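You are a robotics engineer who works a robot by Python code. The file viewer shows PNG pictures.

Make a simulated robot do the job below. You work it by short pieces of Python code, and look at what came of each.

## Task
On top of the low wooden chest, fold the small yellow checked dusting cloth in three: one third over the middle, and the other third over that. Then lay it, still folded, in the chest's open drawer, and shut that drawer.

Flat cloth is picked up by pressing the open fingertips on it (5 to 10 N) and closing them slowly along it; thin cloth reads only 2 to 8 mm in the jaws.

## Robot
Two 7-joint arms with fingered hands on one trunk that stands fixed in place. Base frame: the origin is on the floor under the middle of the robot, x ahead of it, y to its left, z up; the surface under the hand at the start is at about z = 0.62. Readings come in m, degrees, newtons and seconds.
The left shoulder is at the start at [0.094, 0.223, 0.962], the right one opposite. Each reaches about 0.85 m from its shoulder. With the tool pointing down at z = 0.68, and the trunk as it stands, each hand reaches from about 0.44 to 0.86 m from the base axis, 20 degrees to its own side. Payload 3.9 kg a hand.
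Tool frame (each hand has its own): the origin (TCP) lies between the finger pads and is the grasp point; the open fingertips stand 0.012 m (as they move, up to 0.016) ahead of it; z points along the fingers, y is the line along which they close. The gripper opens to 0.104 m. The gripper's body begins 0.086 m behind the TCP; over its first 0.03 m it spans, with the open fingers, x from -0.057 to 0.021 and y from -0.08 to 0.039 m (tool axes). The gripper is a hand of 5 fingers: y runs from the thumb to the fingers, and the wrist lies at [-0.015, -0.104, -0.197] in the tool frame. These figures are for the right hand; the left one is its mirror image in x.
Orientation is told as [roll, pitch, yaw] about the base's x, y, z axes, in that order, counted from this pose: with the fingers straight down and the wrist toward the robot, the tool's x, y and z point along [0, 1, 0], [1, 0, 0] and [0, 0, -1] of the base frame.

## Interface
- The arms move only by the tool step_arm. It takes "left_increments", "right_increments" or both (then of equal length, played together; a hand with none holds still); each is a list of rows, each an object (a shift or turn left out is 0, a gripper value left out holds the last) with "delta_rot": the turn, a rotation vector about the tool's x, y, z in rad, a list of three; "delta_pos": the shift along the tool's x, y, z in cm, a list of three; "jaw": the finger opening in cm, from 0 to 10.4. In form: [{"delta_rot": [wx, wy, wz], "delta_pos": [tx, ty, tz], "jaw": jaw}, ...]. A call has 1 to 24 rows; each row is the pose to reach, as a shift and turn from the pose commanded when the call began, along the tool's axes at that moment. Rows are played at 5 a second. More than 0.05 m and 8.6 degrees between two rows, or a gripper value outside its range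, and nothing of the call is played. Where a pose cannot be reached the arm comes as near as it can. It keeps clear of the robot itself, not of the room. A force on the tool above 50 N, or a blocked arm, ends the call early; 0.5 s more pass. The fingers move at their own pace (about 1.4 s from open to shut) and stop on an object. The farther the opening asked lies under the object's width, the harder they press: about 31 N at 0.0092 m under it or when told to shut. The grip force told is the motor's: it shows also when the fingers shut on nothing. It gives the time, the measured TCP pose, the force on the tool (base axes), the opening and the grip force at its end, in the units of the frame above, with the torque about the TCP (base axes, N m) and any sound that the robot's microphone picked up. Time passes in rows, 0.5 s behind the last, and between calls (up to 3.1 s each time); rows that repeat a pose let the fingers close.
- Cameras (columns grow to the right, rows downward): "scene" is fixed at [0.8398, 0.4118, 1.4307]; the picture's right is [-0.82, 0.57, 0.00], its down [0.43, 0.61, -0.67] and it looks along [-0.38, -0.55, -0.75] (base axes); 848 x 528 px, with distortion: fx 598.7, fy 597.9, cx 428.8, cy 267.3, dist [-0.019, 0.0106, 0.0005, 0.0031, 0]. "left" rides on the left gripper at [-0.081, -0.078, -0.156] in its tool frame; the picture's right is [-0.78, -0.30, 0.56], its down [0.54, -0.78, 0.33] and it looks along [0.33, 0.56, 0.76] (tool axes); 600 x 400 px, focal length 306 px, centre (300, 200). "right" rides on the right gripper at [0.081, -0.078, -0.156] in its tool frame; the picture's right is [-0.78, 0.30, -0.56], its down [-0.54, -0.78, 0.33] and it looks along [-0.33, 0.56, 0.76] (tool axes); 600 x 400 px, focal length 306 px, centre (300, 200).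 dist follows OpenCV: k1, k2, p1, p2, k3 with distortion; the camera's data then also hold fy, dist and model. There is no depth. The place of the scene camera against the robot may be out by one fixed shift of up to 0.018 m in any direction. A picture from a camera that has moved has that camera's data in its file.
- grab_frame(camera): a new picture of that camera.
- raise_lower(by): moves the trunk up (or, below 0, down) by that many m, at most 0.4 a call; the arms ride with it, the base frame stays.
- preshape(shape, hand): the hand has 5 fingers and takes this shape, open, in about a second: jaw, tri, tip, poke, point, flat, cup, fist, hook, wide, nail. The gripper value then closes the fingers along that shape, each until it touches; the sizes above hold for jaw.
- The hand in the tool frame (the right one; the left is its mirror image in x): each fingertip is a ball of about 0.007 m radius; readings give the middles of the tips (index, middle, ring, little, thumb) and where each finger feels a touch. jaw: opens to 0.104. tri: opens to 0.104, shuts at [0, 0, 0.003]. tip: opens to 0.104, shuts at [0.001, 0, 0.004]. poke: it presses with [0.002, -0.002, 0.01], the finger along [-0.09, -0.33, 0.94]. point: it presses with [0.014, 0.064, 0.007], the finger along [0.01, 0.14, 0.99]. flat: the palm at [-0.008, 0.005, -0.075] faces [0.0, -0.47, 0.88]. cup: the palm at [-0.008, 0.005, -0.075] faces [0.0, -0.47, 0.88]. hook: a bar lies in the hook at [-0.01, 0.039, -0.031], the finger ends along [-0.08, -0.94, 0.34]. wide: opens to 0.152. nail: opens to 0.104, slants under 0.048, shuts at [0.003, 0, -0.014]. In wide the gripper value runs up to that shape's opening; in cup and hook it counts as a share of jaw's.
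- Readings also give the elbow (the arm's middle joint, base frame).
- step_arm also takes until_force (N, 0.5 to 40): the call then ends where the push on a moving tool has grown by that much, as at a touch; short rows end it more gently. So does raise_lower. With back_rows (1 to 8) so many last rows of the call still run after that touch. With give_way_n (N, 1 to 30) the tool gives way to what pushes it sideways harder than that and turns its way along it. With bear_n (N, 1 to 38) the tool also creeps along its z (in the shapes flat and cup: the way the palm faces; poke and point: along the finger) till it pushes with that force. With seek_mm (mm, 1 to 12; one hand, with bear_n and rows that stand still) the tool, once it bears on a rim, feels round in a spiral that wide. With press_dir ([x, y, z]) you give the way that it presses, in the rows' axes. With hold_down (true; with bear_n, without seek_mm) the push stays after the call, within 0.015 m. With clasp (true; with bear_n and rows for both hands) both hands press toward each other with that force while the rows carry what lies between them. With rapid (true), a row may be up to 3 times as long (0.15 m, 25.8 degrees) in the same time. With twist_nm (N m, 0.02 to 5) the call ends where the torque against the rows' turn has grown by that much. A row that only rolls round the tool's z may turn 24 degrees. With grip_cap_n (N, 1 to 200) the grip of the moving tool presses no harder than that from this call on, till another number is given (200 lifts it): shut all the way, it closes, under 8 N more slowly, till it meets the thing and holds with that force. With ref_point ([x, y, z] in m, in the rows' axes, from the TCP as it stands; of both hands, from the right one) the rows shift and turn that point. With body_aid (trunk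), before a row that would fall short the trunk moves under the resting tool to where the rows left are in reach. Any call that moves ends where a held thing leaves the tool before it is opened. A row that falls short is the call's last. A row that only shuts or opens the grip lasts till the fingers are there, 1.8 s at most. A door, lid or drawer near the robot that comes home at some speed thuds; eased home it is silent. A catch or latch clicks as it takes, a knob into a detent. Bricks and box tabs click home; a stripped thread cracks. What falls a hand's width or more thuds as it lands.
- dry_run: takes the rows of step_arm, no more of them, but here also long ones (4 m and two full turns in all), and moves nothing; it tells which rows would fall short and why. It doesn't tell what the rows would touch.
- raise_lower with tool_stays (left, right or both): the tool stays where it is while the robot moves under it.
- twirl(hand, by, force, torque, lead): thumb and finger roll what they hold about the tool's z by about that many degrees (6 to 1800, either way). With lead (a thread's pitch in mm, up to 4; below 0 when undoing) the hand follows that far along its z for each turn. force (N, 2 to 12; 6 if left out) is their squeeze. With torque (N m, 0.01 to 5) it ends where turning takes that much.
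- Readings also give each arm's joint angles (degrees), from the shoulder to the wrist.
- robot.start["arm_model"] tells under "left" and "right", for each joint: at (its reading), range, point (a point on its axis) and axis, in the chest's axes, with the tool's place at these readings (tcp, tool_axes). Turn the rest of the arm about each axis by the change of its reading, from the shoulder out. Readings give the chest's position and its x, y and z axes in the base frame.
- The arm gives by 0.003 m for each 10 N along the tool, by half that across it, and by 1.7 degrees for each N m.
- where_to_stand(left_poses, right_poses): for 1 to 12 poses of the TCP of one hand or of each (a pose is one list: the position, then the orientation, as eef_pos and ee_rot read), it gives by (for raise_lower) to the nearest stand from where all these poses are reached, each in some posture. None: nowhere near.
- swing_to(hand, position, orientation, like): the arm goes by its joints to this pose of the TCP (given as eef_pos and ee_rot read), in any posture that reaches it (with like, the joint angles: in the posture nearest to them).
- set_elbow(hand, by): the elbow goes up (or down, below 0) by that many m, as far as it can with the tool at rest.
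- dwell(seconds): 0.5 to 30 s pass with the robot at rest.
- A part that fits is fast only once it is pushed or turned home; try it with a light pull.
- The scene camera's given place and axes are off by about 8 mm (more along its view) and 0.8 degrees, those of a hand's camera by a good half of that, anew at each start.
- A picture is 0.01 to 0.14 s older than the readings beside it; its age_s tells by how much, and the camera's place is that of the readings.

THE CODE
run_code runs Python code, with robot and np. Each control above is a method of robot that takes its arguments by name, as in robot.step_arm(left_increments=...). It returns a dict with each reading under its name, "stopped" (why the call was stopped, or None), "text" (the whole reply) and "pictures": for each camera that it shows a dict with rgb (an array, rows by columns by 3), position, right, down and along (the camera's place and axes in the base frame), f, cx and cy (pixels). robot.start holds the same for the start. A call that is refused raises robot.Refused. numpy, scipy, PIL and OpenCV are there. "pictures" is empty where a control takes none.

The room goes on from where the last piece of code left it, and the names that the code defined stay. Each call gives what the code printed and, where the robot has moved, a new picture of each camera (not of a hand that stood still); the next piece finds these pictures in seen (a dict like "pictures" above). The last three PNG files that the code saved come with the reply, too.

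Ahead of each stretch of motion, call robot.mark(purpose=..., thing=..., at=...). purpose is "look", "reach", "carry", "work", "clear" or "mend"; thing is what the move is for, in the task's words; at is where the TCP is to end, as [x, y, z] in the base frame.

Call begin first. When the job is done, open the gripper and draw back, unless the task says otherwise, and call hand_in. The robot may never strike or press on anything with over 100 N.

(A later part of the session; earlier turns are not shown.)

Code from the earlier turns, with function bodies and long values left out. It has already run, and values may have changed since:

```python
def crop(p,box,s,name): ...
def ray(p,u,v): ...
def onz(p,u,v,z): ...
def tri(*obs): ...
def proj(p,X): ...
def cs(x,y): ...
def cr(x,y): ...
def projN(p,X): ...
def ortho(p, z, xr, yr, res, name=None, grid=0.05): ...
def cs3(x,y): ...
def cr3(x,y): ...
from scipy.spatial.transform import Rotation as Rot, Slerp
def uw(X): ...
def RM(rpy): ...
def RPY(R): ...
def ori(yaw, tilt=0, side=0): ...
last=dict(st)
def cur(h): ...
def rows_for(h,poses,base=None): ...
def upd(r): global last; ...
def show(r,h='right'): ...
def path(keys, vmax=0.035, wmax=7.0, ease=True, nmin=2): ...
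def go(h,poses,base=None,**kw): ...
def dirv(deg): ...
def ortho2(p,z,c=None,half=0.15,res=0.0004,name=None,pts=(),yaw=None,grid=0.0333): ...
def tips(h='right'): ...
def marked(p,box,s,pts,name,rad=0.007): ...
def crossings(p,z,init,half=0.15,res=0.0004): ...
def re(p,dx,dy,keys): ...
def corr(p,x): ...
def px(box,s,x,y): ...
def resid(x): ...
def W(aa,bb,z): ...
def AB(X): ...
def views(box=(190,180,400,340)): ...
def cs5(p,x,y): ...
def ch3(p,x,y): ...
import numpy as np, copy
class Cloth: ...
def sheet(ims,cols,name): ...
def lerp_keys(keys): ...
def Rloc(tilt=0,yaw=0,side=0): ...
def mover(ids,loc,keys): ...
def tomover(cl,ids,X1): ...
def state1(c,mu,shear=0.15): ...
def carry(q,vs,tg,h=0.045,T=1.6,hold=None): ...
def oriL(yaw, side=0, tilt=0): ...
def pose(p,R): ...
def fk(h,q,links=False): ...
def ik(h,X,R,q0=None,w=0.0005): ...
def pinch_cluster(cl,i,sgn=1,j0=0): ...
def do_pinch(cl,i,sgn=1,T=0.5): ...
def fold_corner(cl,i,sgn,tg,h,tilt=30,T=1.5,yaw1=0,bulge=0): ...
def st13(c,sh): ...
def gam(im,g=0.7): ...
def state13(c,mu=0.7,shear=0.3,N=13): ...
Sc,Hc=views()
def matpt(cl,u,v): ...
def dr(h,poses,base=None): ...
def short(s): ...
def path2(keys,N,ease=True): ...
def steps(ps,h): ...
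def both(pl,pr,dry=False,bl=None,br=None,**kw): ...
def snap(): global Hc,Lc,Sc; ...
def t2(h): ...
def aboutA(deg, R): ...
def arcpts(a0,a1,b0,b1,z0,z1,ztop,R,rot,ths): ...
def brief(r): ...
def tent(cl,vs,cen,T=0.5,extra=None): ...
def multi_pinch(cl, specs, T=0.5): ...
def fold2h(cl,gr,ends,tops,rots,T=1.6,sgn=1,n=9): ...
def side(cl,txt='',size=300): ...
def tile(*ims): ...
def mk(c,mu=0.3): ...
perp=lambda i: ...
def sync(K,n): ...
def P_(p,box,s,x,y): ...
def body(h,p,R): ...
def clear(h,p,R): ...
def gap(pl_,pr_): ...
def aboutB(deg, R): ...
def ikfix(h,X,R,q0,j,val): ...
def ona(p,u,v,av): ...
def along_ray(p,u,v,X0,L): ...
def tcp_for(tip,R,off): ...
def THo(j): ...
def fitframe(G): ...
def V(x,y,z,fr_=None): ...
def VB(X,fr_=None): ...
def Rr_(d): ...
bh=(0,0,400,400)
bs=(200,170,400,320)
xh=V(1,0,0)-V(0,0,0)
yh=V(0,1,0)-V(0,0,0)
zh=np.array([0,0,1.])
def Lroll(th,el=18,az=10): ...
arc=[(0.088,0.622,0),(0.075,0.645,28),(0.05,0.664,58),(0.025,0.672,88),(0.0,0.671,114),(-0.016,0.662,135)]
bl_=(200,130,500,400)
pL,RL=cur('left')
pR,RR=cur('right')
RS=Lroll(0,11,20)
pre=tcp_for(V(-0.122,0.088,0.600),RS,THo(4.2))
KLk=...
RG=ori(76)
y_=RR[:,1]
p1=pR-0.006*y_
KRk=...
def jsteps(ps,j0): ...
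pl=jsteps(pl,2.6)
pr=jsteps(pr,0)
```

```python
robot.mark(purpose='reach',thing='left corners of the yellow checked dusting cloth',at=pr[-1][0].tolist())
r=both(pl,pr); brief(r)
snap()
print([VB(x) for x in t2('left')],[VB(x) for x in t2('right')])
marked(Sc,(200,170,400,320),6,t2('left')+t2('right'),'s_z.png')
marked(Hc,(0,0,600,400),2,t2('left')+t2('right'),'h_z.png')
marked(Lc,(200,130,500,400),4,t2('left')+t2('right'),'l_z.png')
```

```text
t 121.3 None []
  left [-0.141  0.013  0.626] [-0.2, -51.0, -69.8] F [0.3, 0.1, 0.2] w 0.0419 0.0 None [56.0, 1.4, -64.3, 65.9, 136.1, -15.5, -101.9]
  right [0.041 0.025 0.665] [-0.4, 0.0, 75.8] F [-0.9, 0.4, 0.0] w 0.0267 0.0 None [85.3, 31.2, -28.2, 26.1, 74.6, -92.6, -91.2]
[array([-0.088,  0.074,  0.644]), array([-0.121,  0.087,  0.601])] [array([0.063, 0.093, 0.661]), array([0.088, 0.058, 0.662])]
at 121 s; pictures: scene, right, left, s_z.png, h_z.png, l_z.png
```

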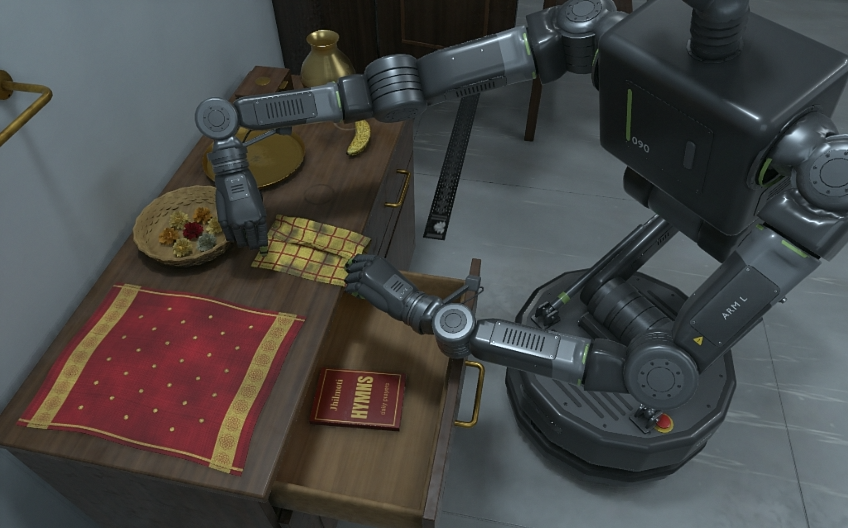

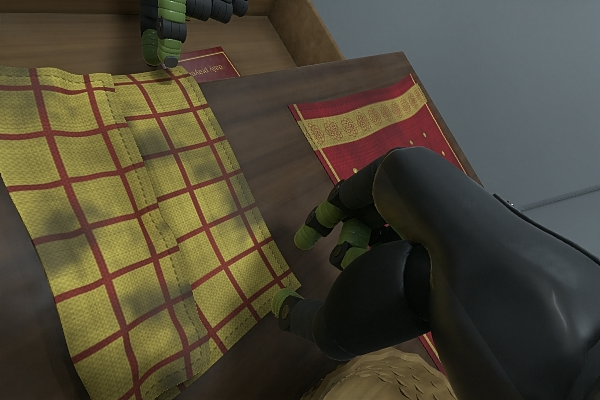

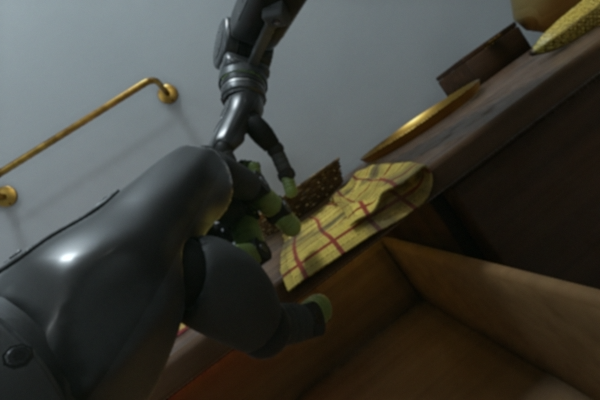

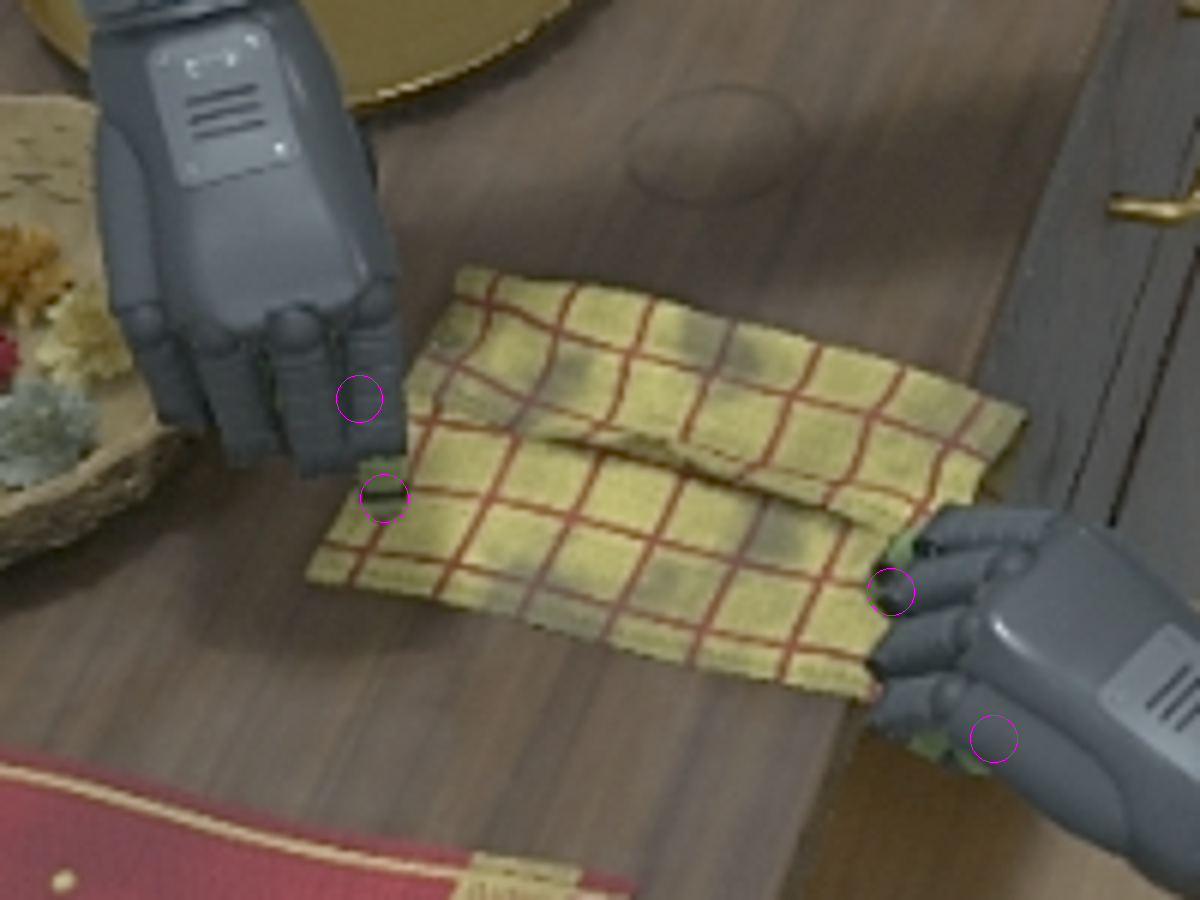

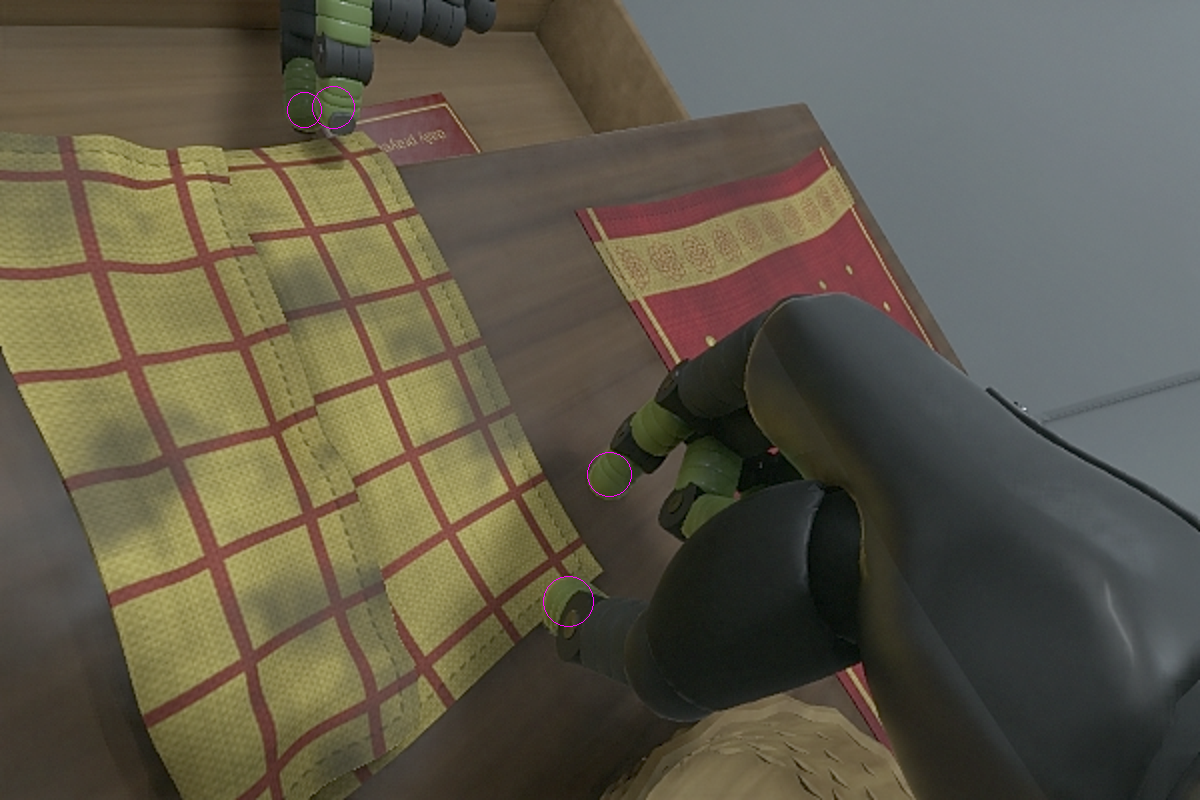

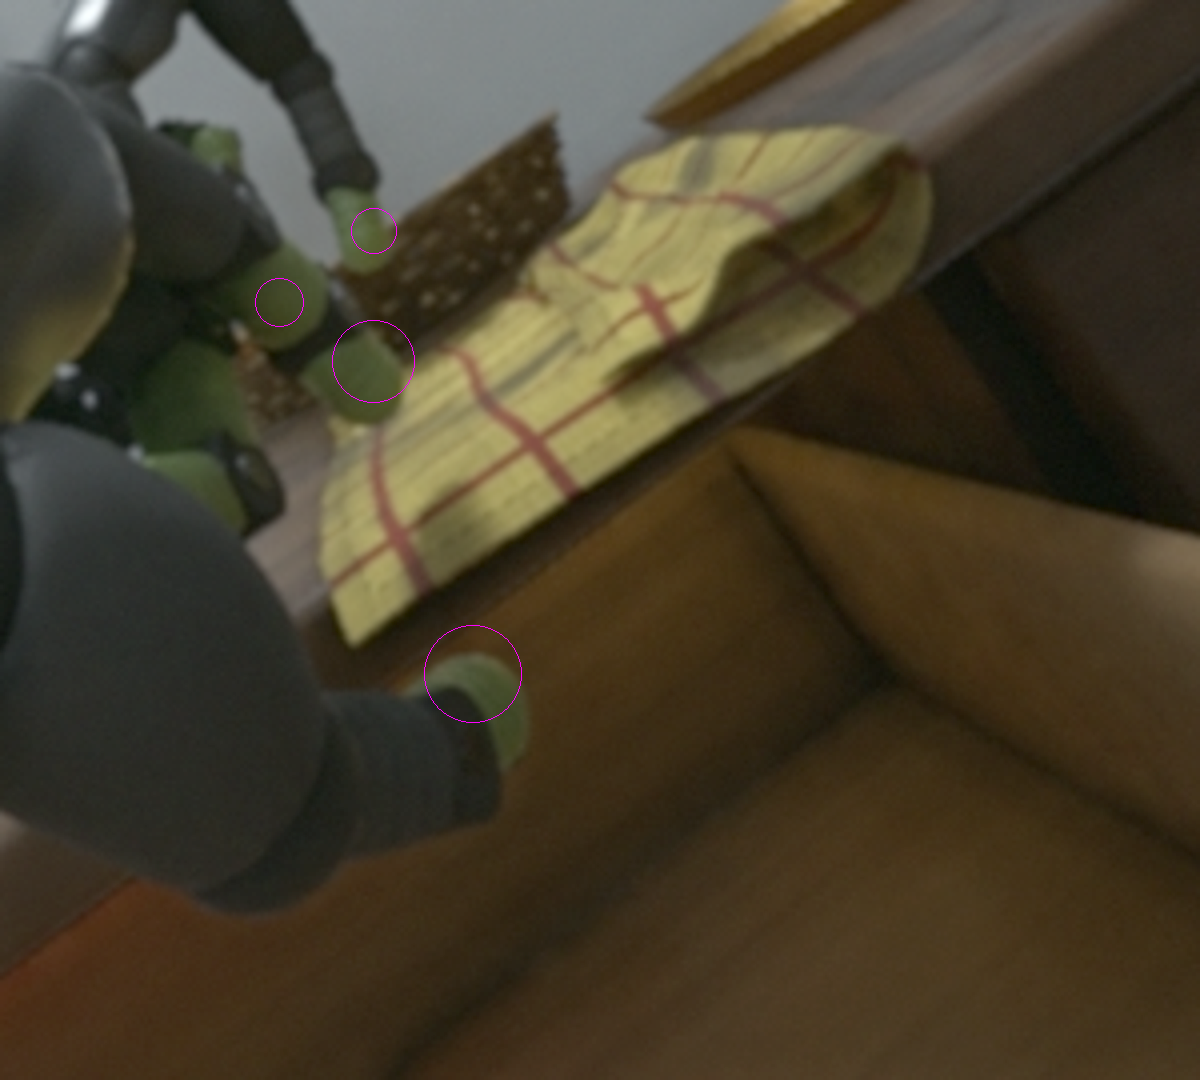

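```python
bh=(0,0,600,400)
for k,h,s in [('L1 e',(255,250),(828,508)),('L2 e',(290,328),(755,485)),('L3 e',(316,410),(682,440)),('L4 e',(358,497),(605,443)),('L5 e',(385,585),(518,432)),('L6 e',(418,672),(435,402)),
  ('L6 s43',(250,660),(555,330)),('L4 s43',(213,558),(628,348)),('L3 s43',(172,457),(708,372)),
  ('fl',(603,573),(305,578)),('L6 s186',(555,560),(362,553)),('L5 s186',(515,492),(450,563)),('L6 s157',(495,603),(398,490)),('L5 s157',(450,530),(485,497)),('L1 s186',(387,213),(792,647)),('L3 s157',(380,377),(652,540)),('L6 s129',(425,663),(428,423))]:
    X,e=tri(P_(Hc,bh,2,*h),P_(Sc,bs,6,*s)); print(k,VB(X),VB(onz(*P_(Hc,bh,2,*h),0.6235)),e)
# left camera: small turn so that the own tips and the right thumb match
obs=[(t2('left')[1],(470,702)),(t2('left')[0],(360,378)),(t2('right')[1],(362,243))]
d=np.mean([np.array(P_(Lc,bl_,4,*xy)[1:])-proj(Lc,X) for X,xy in obs],0); print([np.array(P_(Lc,bl_,4,*xy)[1:])-proj(Lc,X) for X,xy in obs])
Lc2=dict(Lc); Lc2['cx']=Lc['cx']+d[0]; Lc2['cy']=Lc['cy']+d[1]
for k,l,s in [('nl',(352,645),(915,727)),('L0 s186',(398,540),(880,668)),('near e s186',(423,590),(922,692))]:
    X,e=tri(P_(Lc2,bl_,4,*l),P_(Sc,bs,6,*s)); print(k,VB(X),e)
print('edge',[VB(onz(*P_(Hc,bh,2,*xy),0.621)) for xy in [(400,166),(500,148),(600,133)]])
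```

```text
L1 e [-0.05   0.035  0.628] [-0.052  0.037  0.624] [0.0008, 0.0008]
L2 e [-0.024  0.033  0.629] [-0.024  0.036  0.624] [0.0022, 0.0022]
L3 e [0.003 0.027 0.635] [0.003 0.032 0.624] [0.0034, 0.0034]
L4 e [0.03  0.028 0.628] [0.033 0.032 0.624] [0.0039, 0.0039]
L5 e [0.059 0.027 0.624] [0.06  0.028 0.624] [0.0017, 0.0017]
L6 e [0.086 0.024 0.627] [0.087 0.025 0.624] [0.0003, 0.0003]
L6 s43 [ 0.06  -0.011  0.633] [ 0.06  -0.01   0.624] [0.0002, 0.0002]
L4 s43 [ 0.033 -0.009  0.634] [ 0.032 -0.008  0.624] [0.0, 0.0]
L3 s43 [ 0.005 -0.007  0.632] [ 0.003 -0.006  0.624] [0.0001, 0.0001]
fl [0.096 0.099 0.622] [0.096 0.099 0.624] [0.0005, 0.0005]
L6 s186 [0.083 0.084 0.621] [0.082 0.083 0.624] [0.0004, 0.0004]
L5 s186 [0.055 0.082 0.623] [0.054 0.081 0.624] [0.0003, 0.0003]
L6 s157 [0.084 0.057 0.621] [0.083 0.056 0.624] [0.0005, 0.0005]
L5 s157 [0.056 0.054 0.623] [0.055 0.053 0.624] [0.0004, 0.0004]
L1 s186 [-0.059  0.086  0.624] [-0.059  0.086  0.624] [0.0001, 0.0001]
L3 s157 [-0.001  0.056  0.622] [-0.001  0.055  0.624] [0.0001, 0.0001]
L6 s129 [0.087 0.029 0.622] [0.086 0.028 0.624] [0.0004, 0.0004]
[array([-0.668,  6.956]), array([-3.328,  4.159]), array([-2.937,  2.945])]
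nl [-0.102  0.099  0.612] [0.0013, 0.0013]
L0 s186 [-0.086  0.085  0.618] [0.0012, 0.0012]
near e s186 [-0.099  0.085  0.612] [0.0011, 0.0011]
edge [array([-0.08 ,  0.103,  0.621]), array([-0.085,  0.155,  0.621]), array([-0.09 ,  0.224,  0.621])]
at 121 s; pictures: none, as the robot has not moved
```

```python
rows=[((-0.114,0.087,0.600),4.2),((-0.104,0.0865,0.599),4.2),((-0.096,0.086,0.600),4.2),((-0.0915,0.086,0.605),3.6),((-0.0905,0.086,0.611),2.9),((-0.0905,0.086,0.616),2.2),((-0.0905,0.086,0.620),1.5),((-0.0905,0.086,0.622),0.9),((-0.0905,0.086,0.624),0.45),((-0.0905,0.086,0.625),0),((-0.0905,0.086,0.625),0),((-0.0905,0.086,0.625),0)]
ps=[(tcp_for(V(*q),RS,THo(j)),RS,j) for q,j in rows]
print(dr('left',ps),[clear('left',*x[:2])[0] for x in ps[2::3]])
robot.mark(purpose='reach',thing='near-left corner of the yellow checked dusting cloth',at=ps[-1][0].tolist())
r=go('left',ps,grip_cap_n=10); brief(r)
snap()
print([VB(x) for x in t2('left')],[VB(x) for x in t2('right')])
marked(Sc,(200,170,400,320),6,t2('left')+t2('right'),'s_z.png')
marked(Hc,(60,0,260,150),6,t2('left')+t2('right'),'h_z.png')
marked(Lc,(220,150,450,350),5,t2('left')+t2('right'),'l_z.png')
```

```text
every row is in reach |  [(0.01, 'top th ip'), (0.011, 'top th ip'), (0.016, 'top th ip'), (0.017, 'top th ip')]
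t 124.2 None []
  left [-0.121  0.019  0.631] [-0.2, -50.9, -69.7] F [-0.6, -1.1, 0.0] w 0.0 4.2 None [59.5, -1.2, -65.8, 61.1, 142.3, -16.0, -105.8]
  right [0.042 0.025 0.665] [-0.4, 0.0, 75.8] F [0.3, 0.0, -0.3] w 0.0267 0.1 None [85.4, 31.3, -28.2, 26.1, 74.5, -92.7, -91.1]
[array([-0.083,  0.081,  0.632]), array([-0.089,  0.085,  0.622])] [array([0.063, 0.093, 0.661]), array([0.088, 0.058, 0.662])]
at 124 s; pictures: scene, left, s_z.png, h_z.png, l_z.png
```

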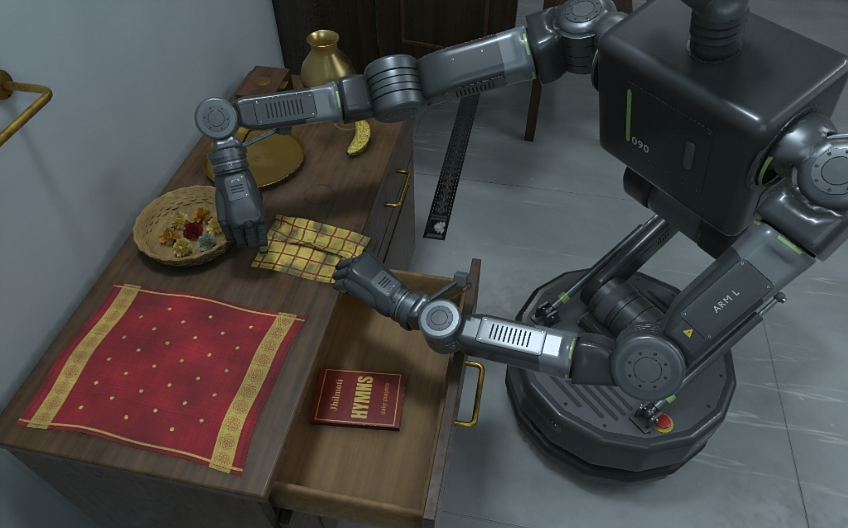

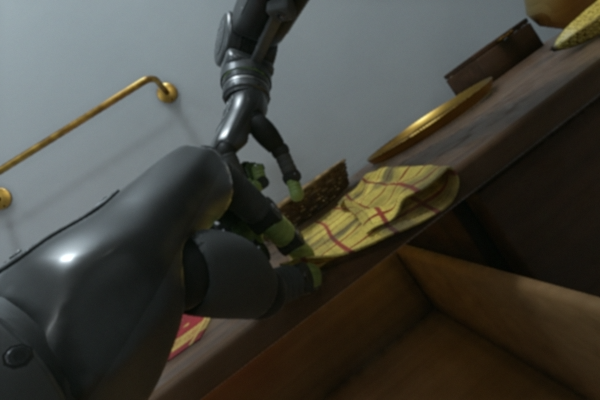

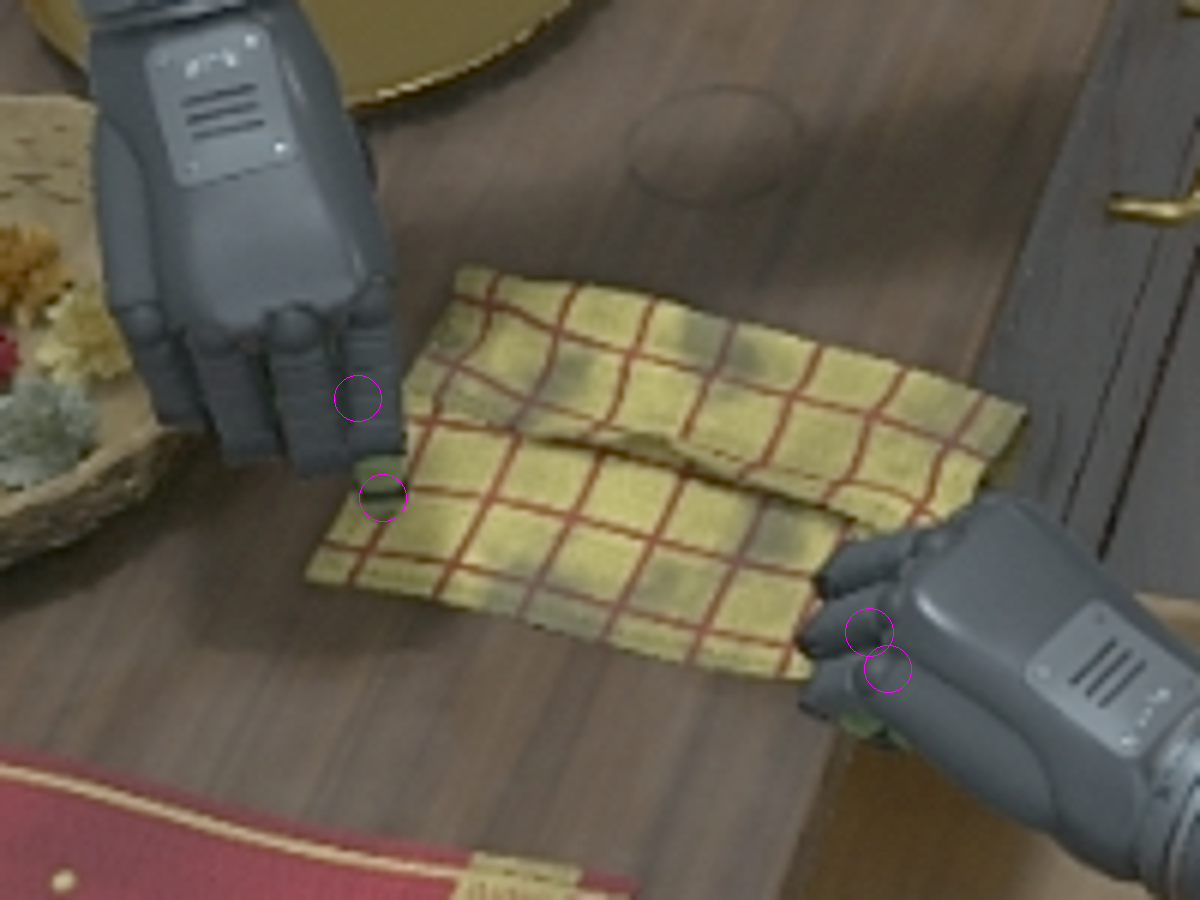

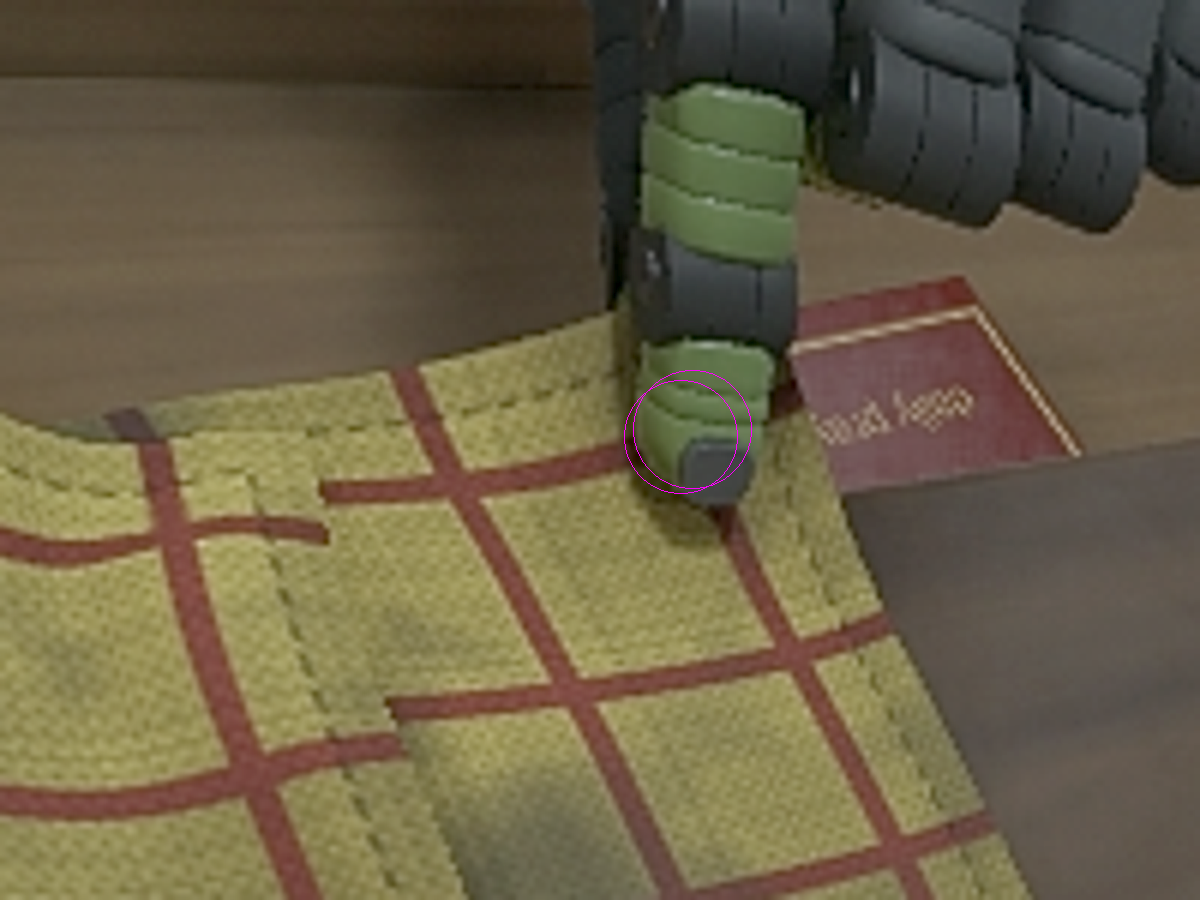

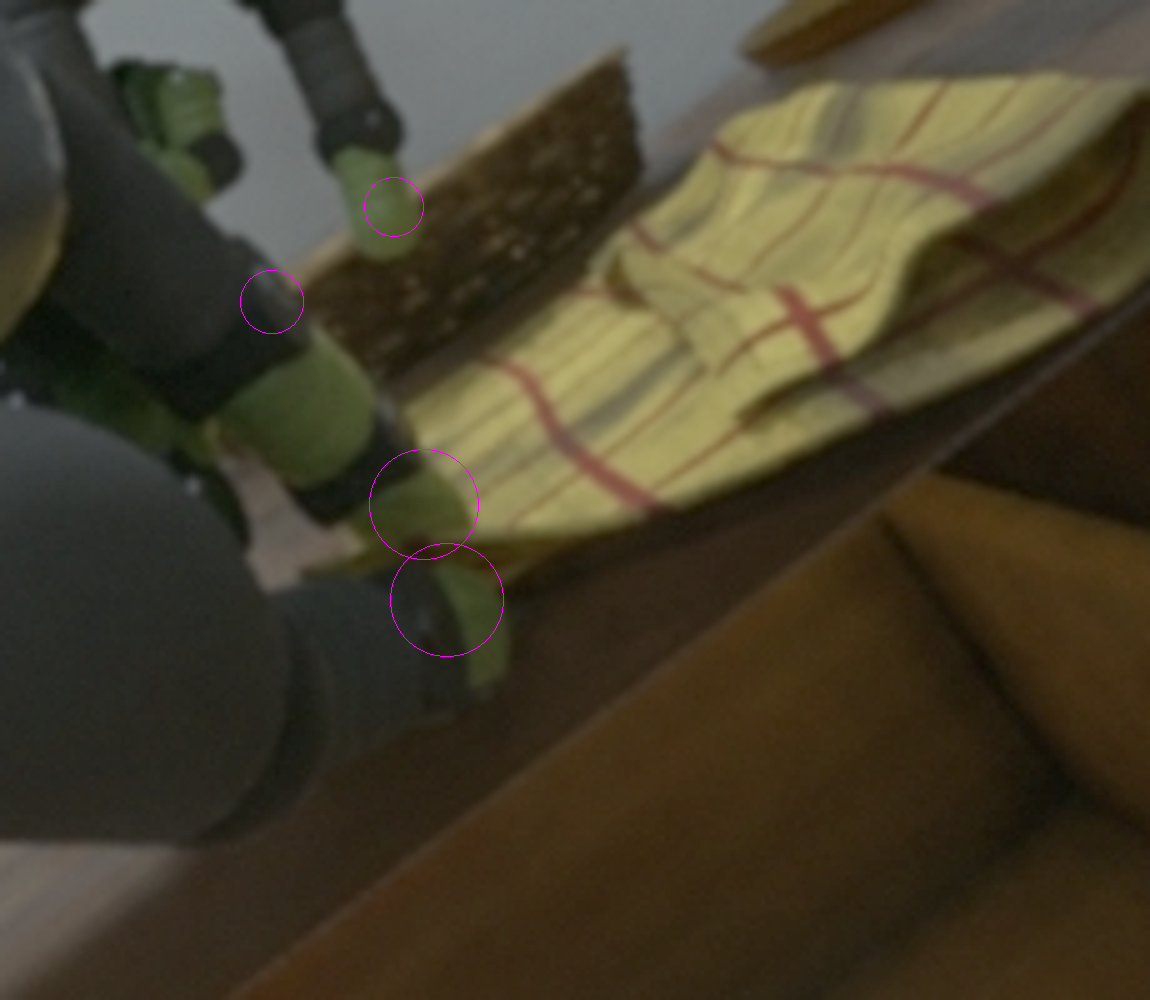

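```python
pR,RR=cur('right')
t0=V(0.0765,0.0745,0.636)
ps=[(p,R) for p,R,j in path2([(pR,RG,0),(t0,RG,0)],5)]
robot.mark(purpose='reach',thing='far-left corner of the yellow checked dusting cloth',at=V(0.066,0.064,0.633).tolist())
r=go('right',ps); brief(r)
js=[2.8,2.8,2.8,2.4,2.0,1.6,1.2,0.8,0.4,0,0,0]
fs=[0,0,0,0.12,0.28,0.44,0.6,0.76,0.9,1,1,1]
d_=V(0.0665,0.0645,0.636)-t0
ps=[(t0+f*d_,RG,j) for f,j in zip(fs,js)]
r=go('right',ps,base=(t0,RG),bear_n=6,grip_cap_n=10); brief(r)
snap()
print([VB(x) for x in t2('left')],[VB(x) for x in t2('right')])
marked(Sc,(200,170,400,320),6,t2('left')+t2('right'),'s_z.png')
marked(Hc,(60,0,460,400),3,t2('left')+t2('right'),'h_z.png')
marked(Lc,(220,150,450,350),5,t2('left')+t2('right'),'l_z.png')
```

```text
t 126.0 None []
  left [-0.121  0.019  0.631] [-0.1, -51.1, -69.8] F [0.7, 0.2, 0.6] w 0.0 7.4 None [59.5, -1.3, -65.8, 61.0, 142.3, -16.1, -105.9]
  right [0.044 0.025 0.637] [0.2, 0.0, 76.0] F [0.3, 0.1, -0.3] w 0.0267 0.0 None [90.8, 27.2, -33.5, 9.3, 76.5, -88.8, -101.0]
t 127.2 None []
  left [-0.121  0.019  0.63 ] [-0.1, -51.1, -69.8] F [-0.7, 1.0, -0.4] w 0.0 9.7 None [59.5, -1.4, -65.7, 60.8, 142.3, -16.2, -106.0]
  right [0.042 0.024 0.633] [0.0, -0.1, 76.0] F [-0.1, -1.1, 6.3] w 0.0273 0.0 [[0.0028, 0.0224, 0.0114], None, None, None, None] [89.6, 27.6, -33.0, 10.8, 76.7, -88.5, -100.5]
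[array([-0.083,  0.081,  0.63 ]), array([-0.09 ,  0.087,  0.621])] [array([0.065, 0.09 , 0.629]), array([0.089, 0.057, 0.63 ])]
at 127 s; pictures: scene, right, s_z.png, h_z.png, l_z.png
```

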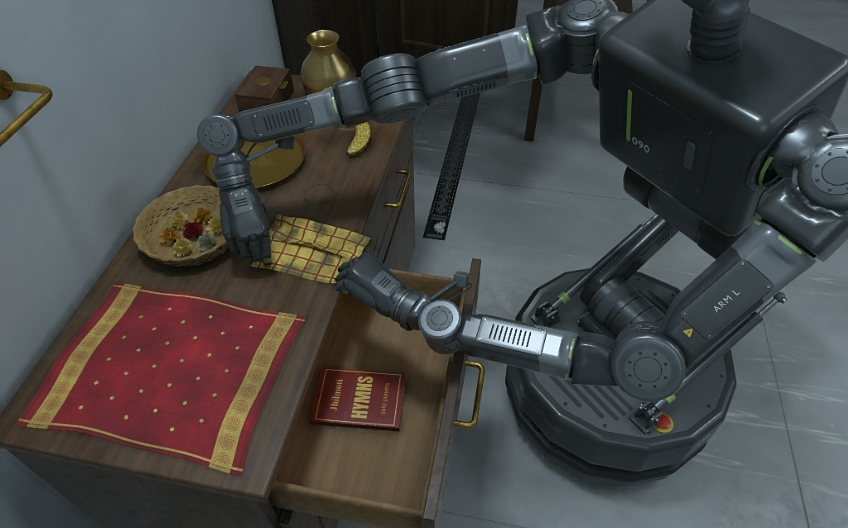

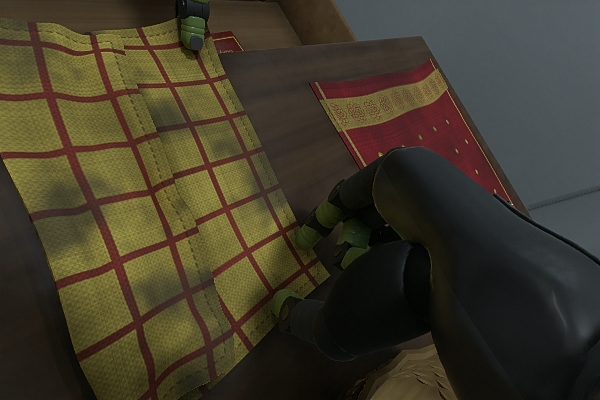

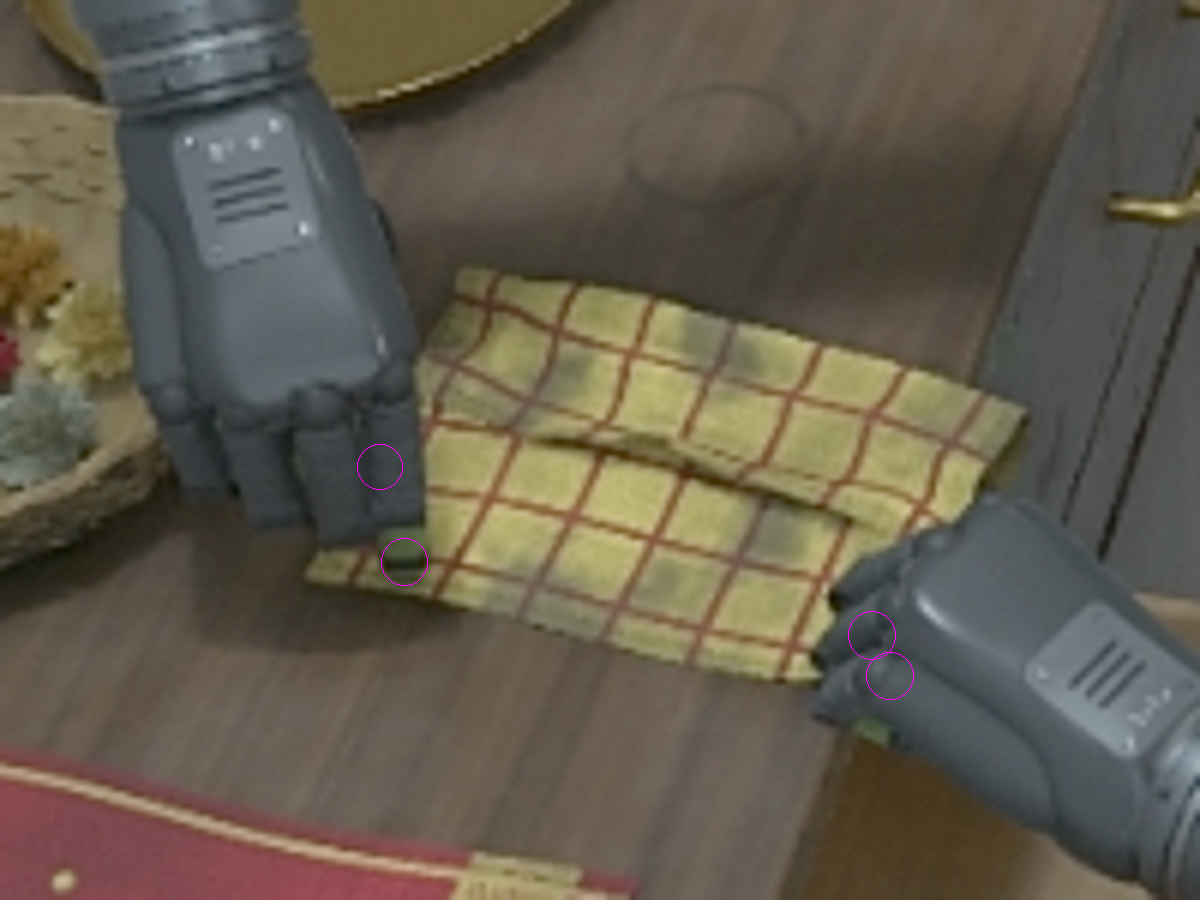

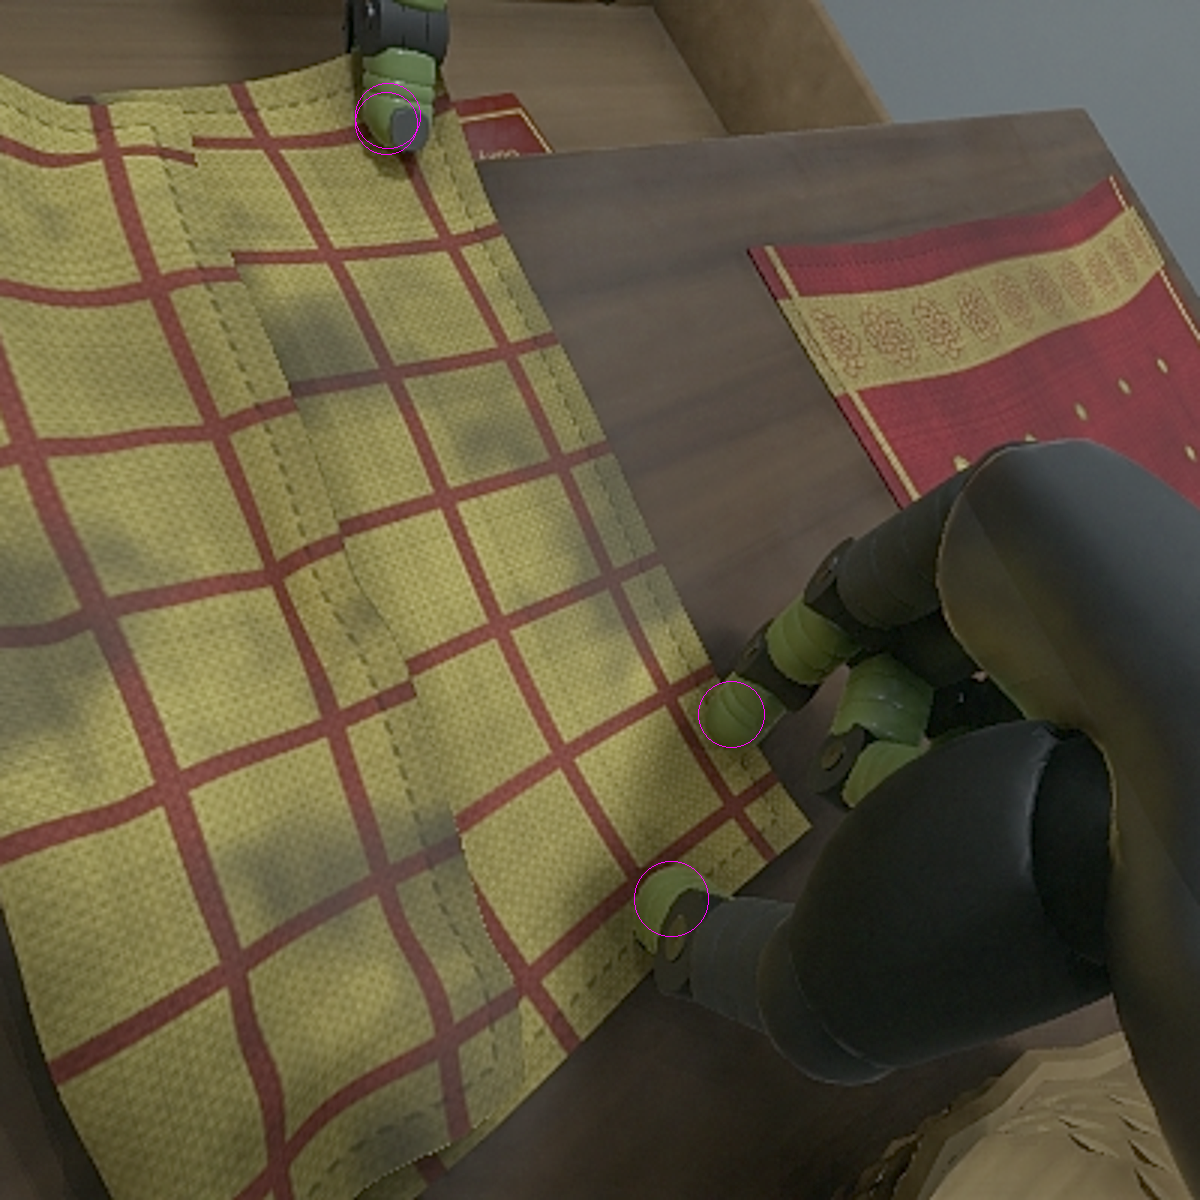

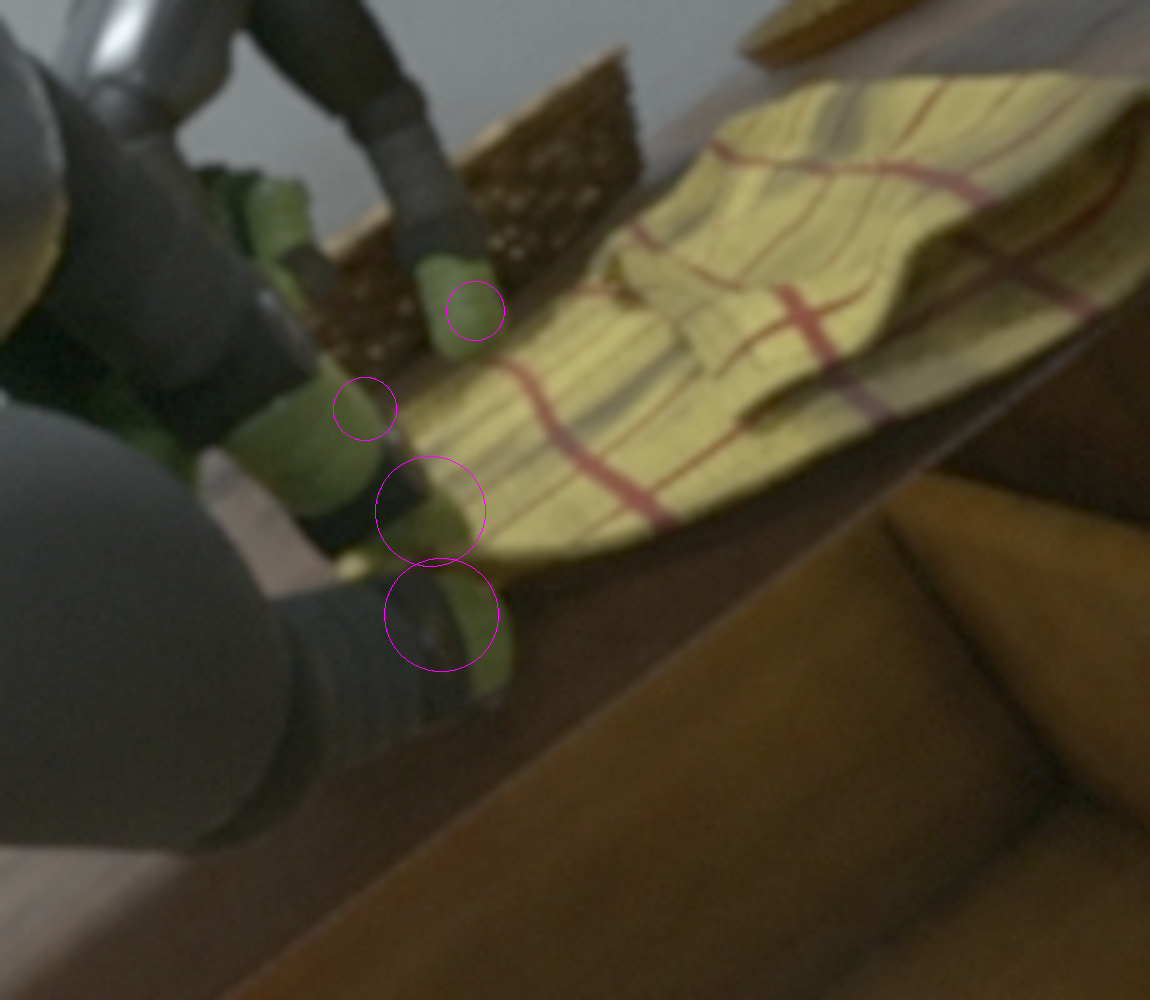

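```python
print(r['text'][:1800])
```

```text
t: 127.2
left_eef_pos: [0.5683, -0.2506, 0.6305]
left_ee_rot: [-0.1, -51.1, -69.8]
left_wrist_force: [-0.7, 1.0, -0.4]
left_wrist_torque: [0.01, 0.02, 0.02]
left_grip_width: 0.0
left_finger_force: 9.7
left_shape: tip
left_fingertips: [[-0.0026, 0.0032, 0.0041], [0.0087, -0.002, -0.0587], [0.0248, -0.0039, -0.0653], [0.0366, -0.0058, -0.0695], [0.0006, -0.0097, 0.0039]]
left_joint angles: [59.5, -1.4, -65.7, 60.8, 142.3, -16.2, -106.0]
left_elbow: [0.3206, 0.1961, 0.7219]
right_eef_pos: [0.6655, -0.382, 0.6331]
right_ee_rot: [0.0, -0.1, 76.0]
right_wrist_force: [-0.1, -1.1, 6.3]
right_wrist_torque: [0.02, -0.02, -0.01]
right_grip_width: 0.0273
right_finger_force: 0.0
right_shape: tip
right_fingertips: [[-0.0002, 0.0194, 0.0041], [-0.0082, -0.0024, -0.0462], [-0.0254, -0.0068, -0.0554], [-0.0364, -0.01, -0.0622], [-0.0001, -0.0218, 0.003]]
right_touch: [[0.0028, 0.0224, 0.0114], -, -, -, -]
right_joint angles: [89.6, 27.6, -33.0, 10.8, 76.7, -88.5, -100.5]
right_elbow: [0.3799, -0.3631, 0.8869]
right hand out of reach, approached as far as the arm can: row 3 (row 3: the arm is stretched; short by 0.0 m and 0.0 degrees)
right joints allow a turn about the tool's z of: [0.0, 0.0]
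trunk travel left (down, up): [-0.1, 0.292]
chest position: [0.0593, -0.0021, 0.9718]
chest axes: [[0.9541, 0.0005, -0.2995], [0.0, 1.0, 0.0016], [0.2995, -0.0015, 0.9541]]
at 127 s; pictures: none, as the robot has not moved
```

```python
t0=cur('right')[0].copy(); t0[2]=0.6315
js=[2.4,2.0,1.6,1.2,0.8,0.4,0,0,0,0]
fs=[0.16,0.32,0.48,0.63,0.78,0.9,1,1,1,1]
d_=V(0.066,0.0635,t0[2])-t0
ps=[(t0+f*d_,ori(76-2*f),j) for f,j in zip(fs,js)]
base=(t0,RG)
r=go('right',ps,base=base,bear_n=6,grip_cap_n=10); brief(r); print([l for l in r['text'].split('\n') if 'row' in l])
snap()
print([VB(x) for x in t2('left')],[VB(x) for x in t2('right')])
marked(Sc,(200,170,400,320),6,t2('left')+t2('right'),'s_z.png')
marked(Hc,(60,0,460,400),3,t2('left')+t2('right'),'h_z.png')
marked(Lc,(220,150,450,350),5,t2('left')+t2('right'),'l_z.png')
```

```text
t 129.3 None []
  left [-0.122  0.019  0.631] [-0.1, -51.1, -69.8] F [-0.3, 1.5, -0.5] w 0.0 3.9 [None, None, None, None, [0.0036, -0.0077, 0.011]] [59.5, -1.3, -65.8, 60.9, 142.3, -16.1, -105.8]
  right [0.033 0.012 0.631] [-0.3, -0.1, 74.0] F [2.0, -0.7, 6.8] w 0.0126 10.3 [[0.0046, 0.0081, 0.0099], None, None, None, None] [77.6, 34.7, -29.7, 34.9, 79.5, -89.0, -87.6]
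[]
[array([-0.081,  0.082,  0.632]), array([-0.088,  0.085,  0.623])] [array([0.06 , 0.068, 0.629]), array([0.07 , 0.058, 0.629])]
at 129 s; pictures: scene, right, s_z.png, h_z.png, l_z.png
```

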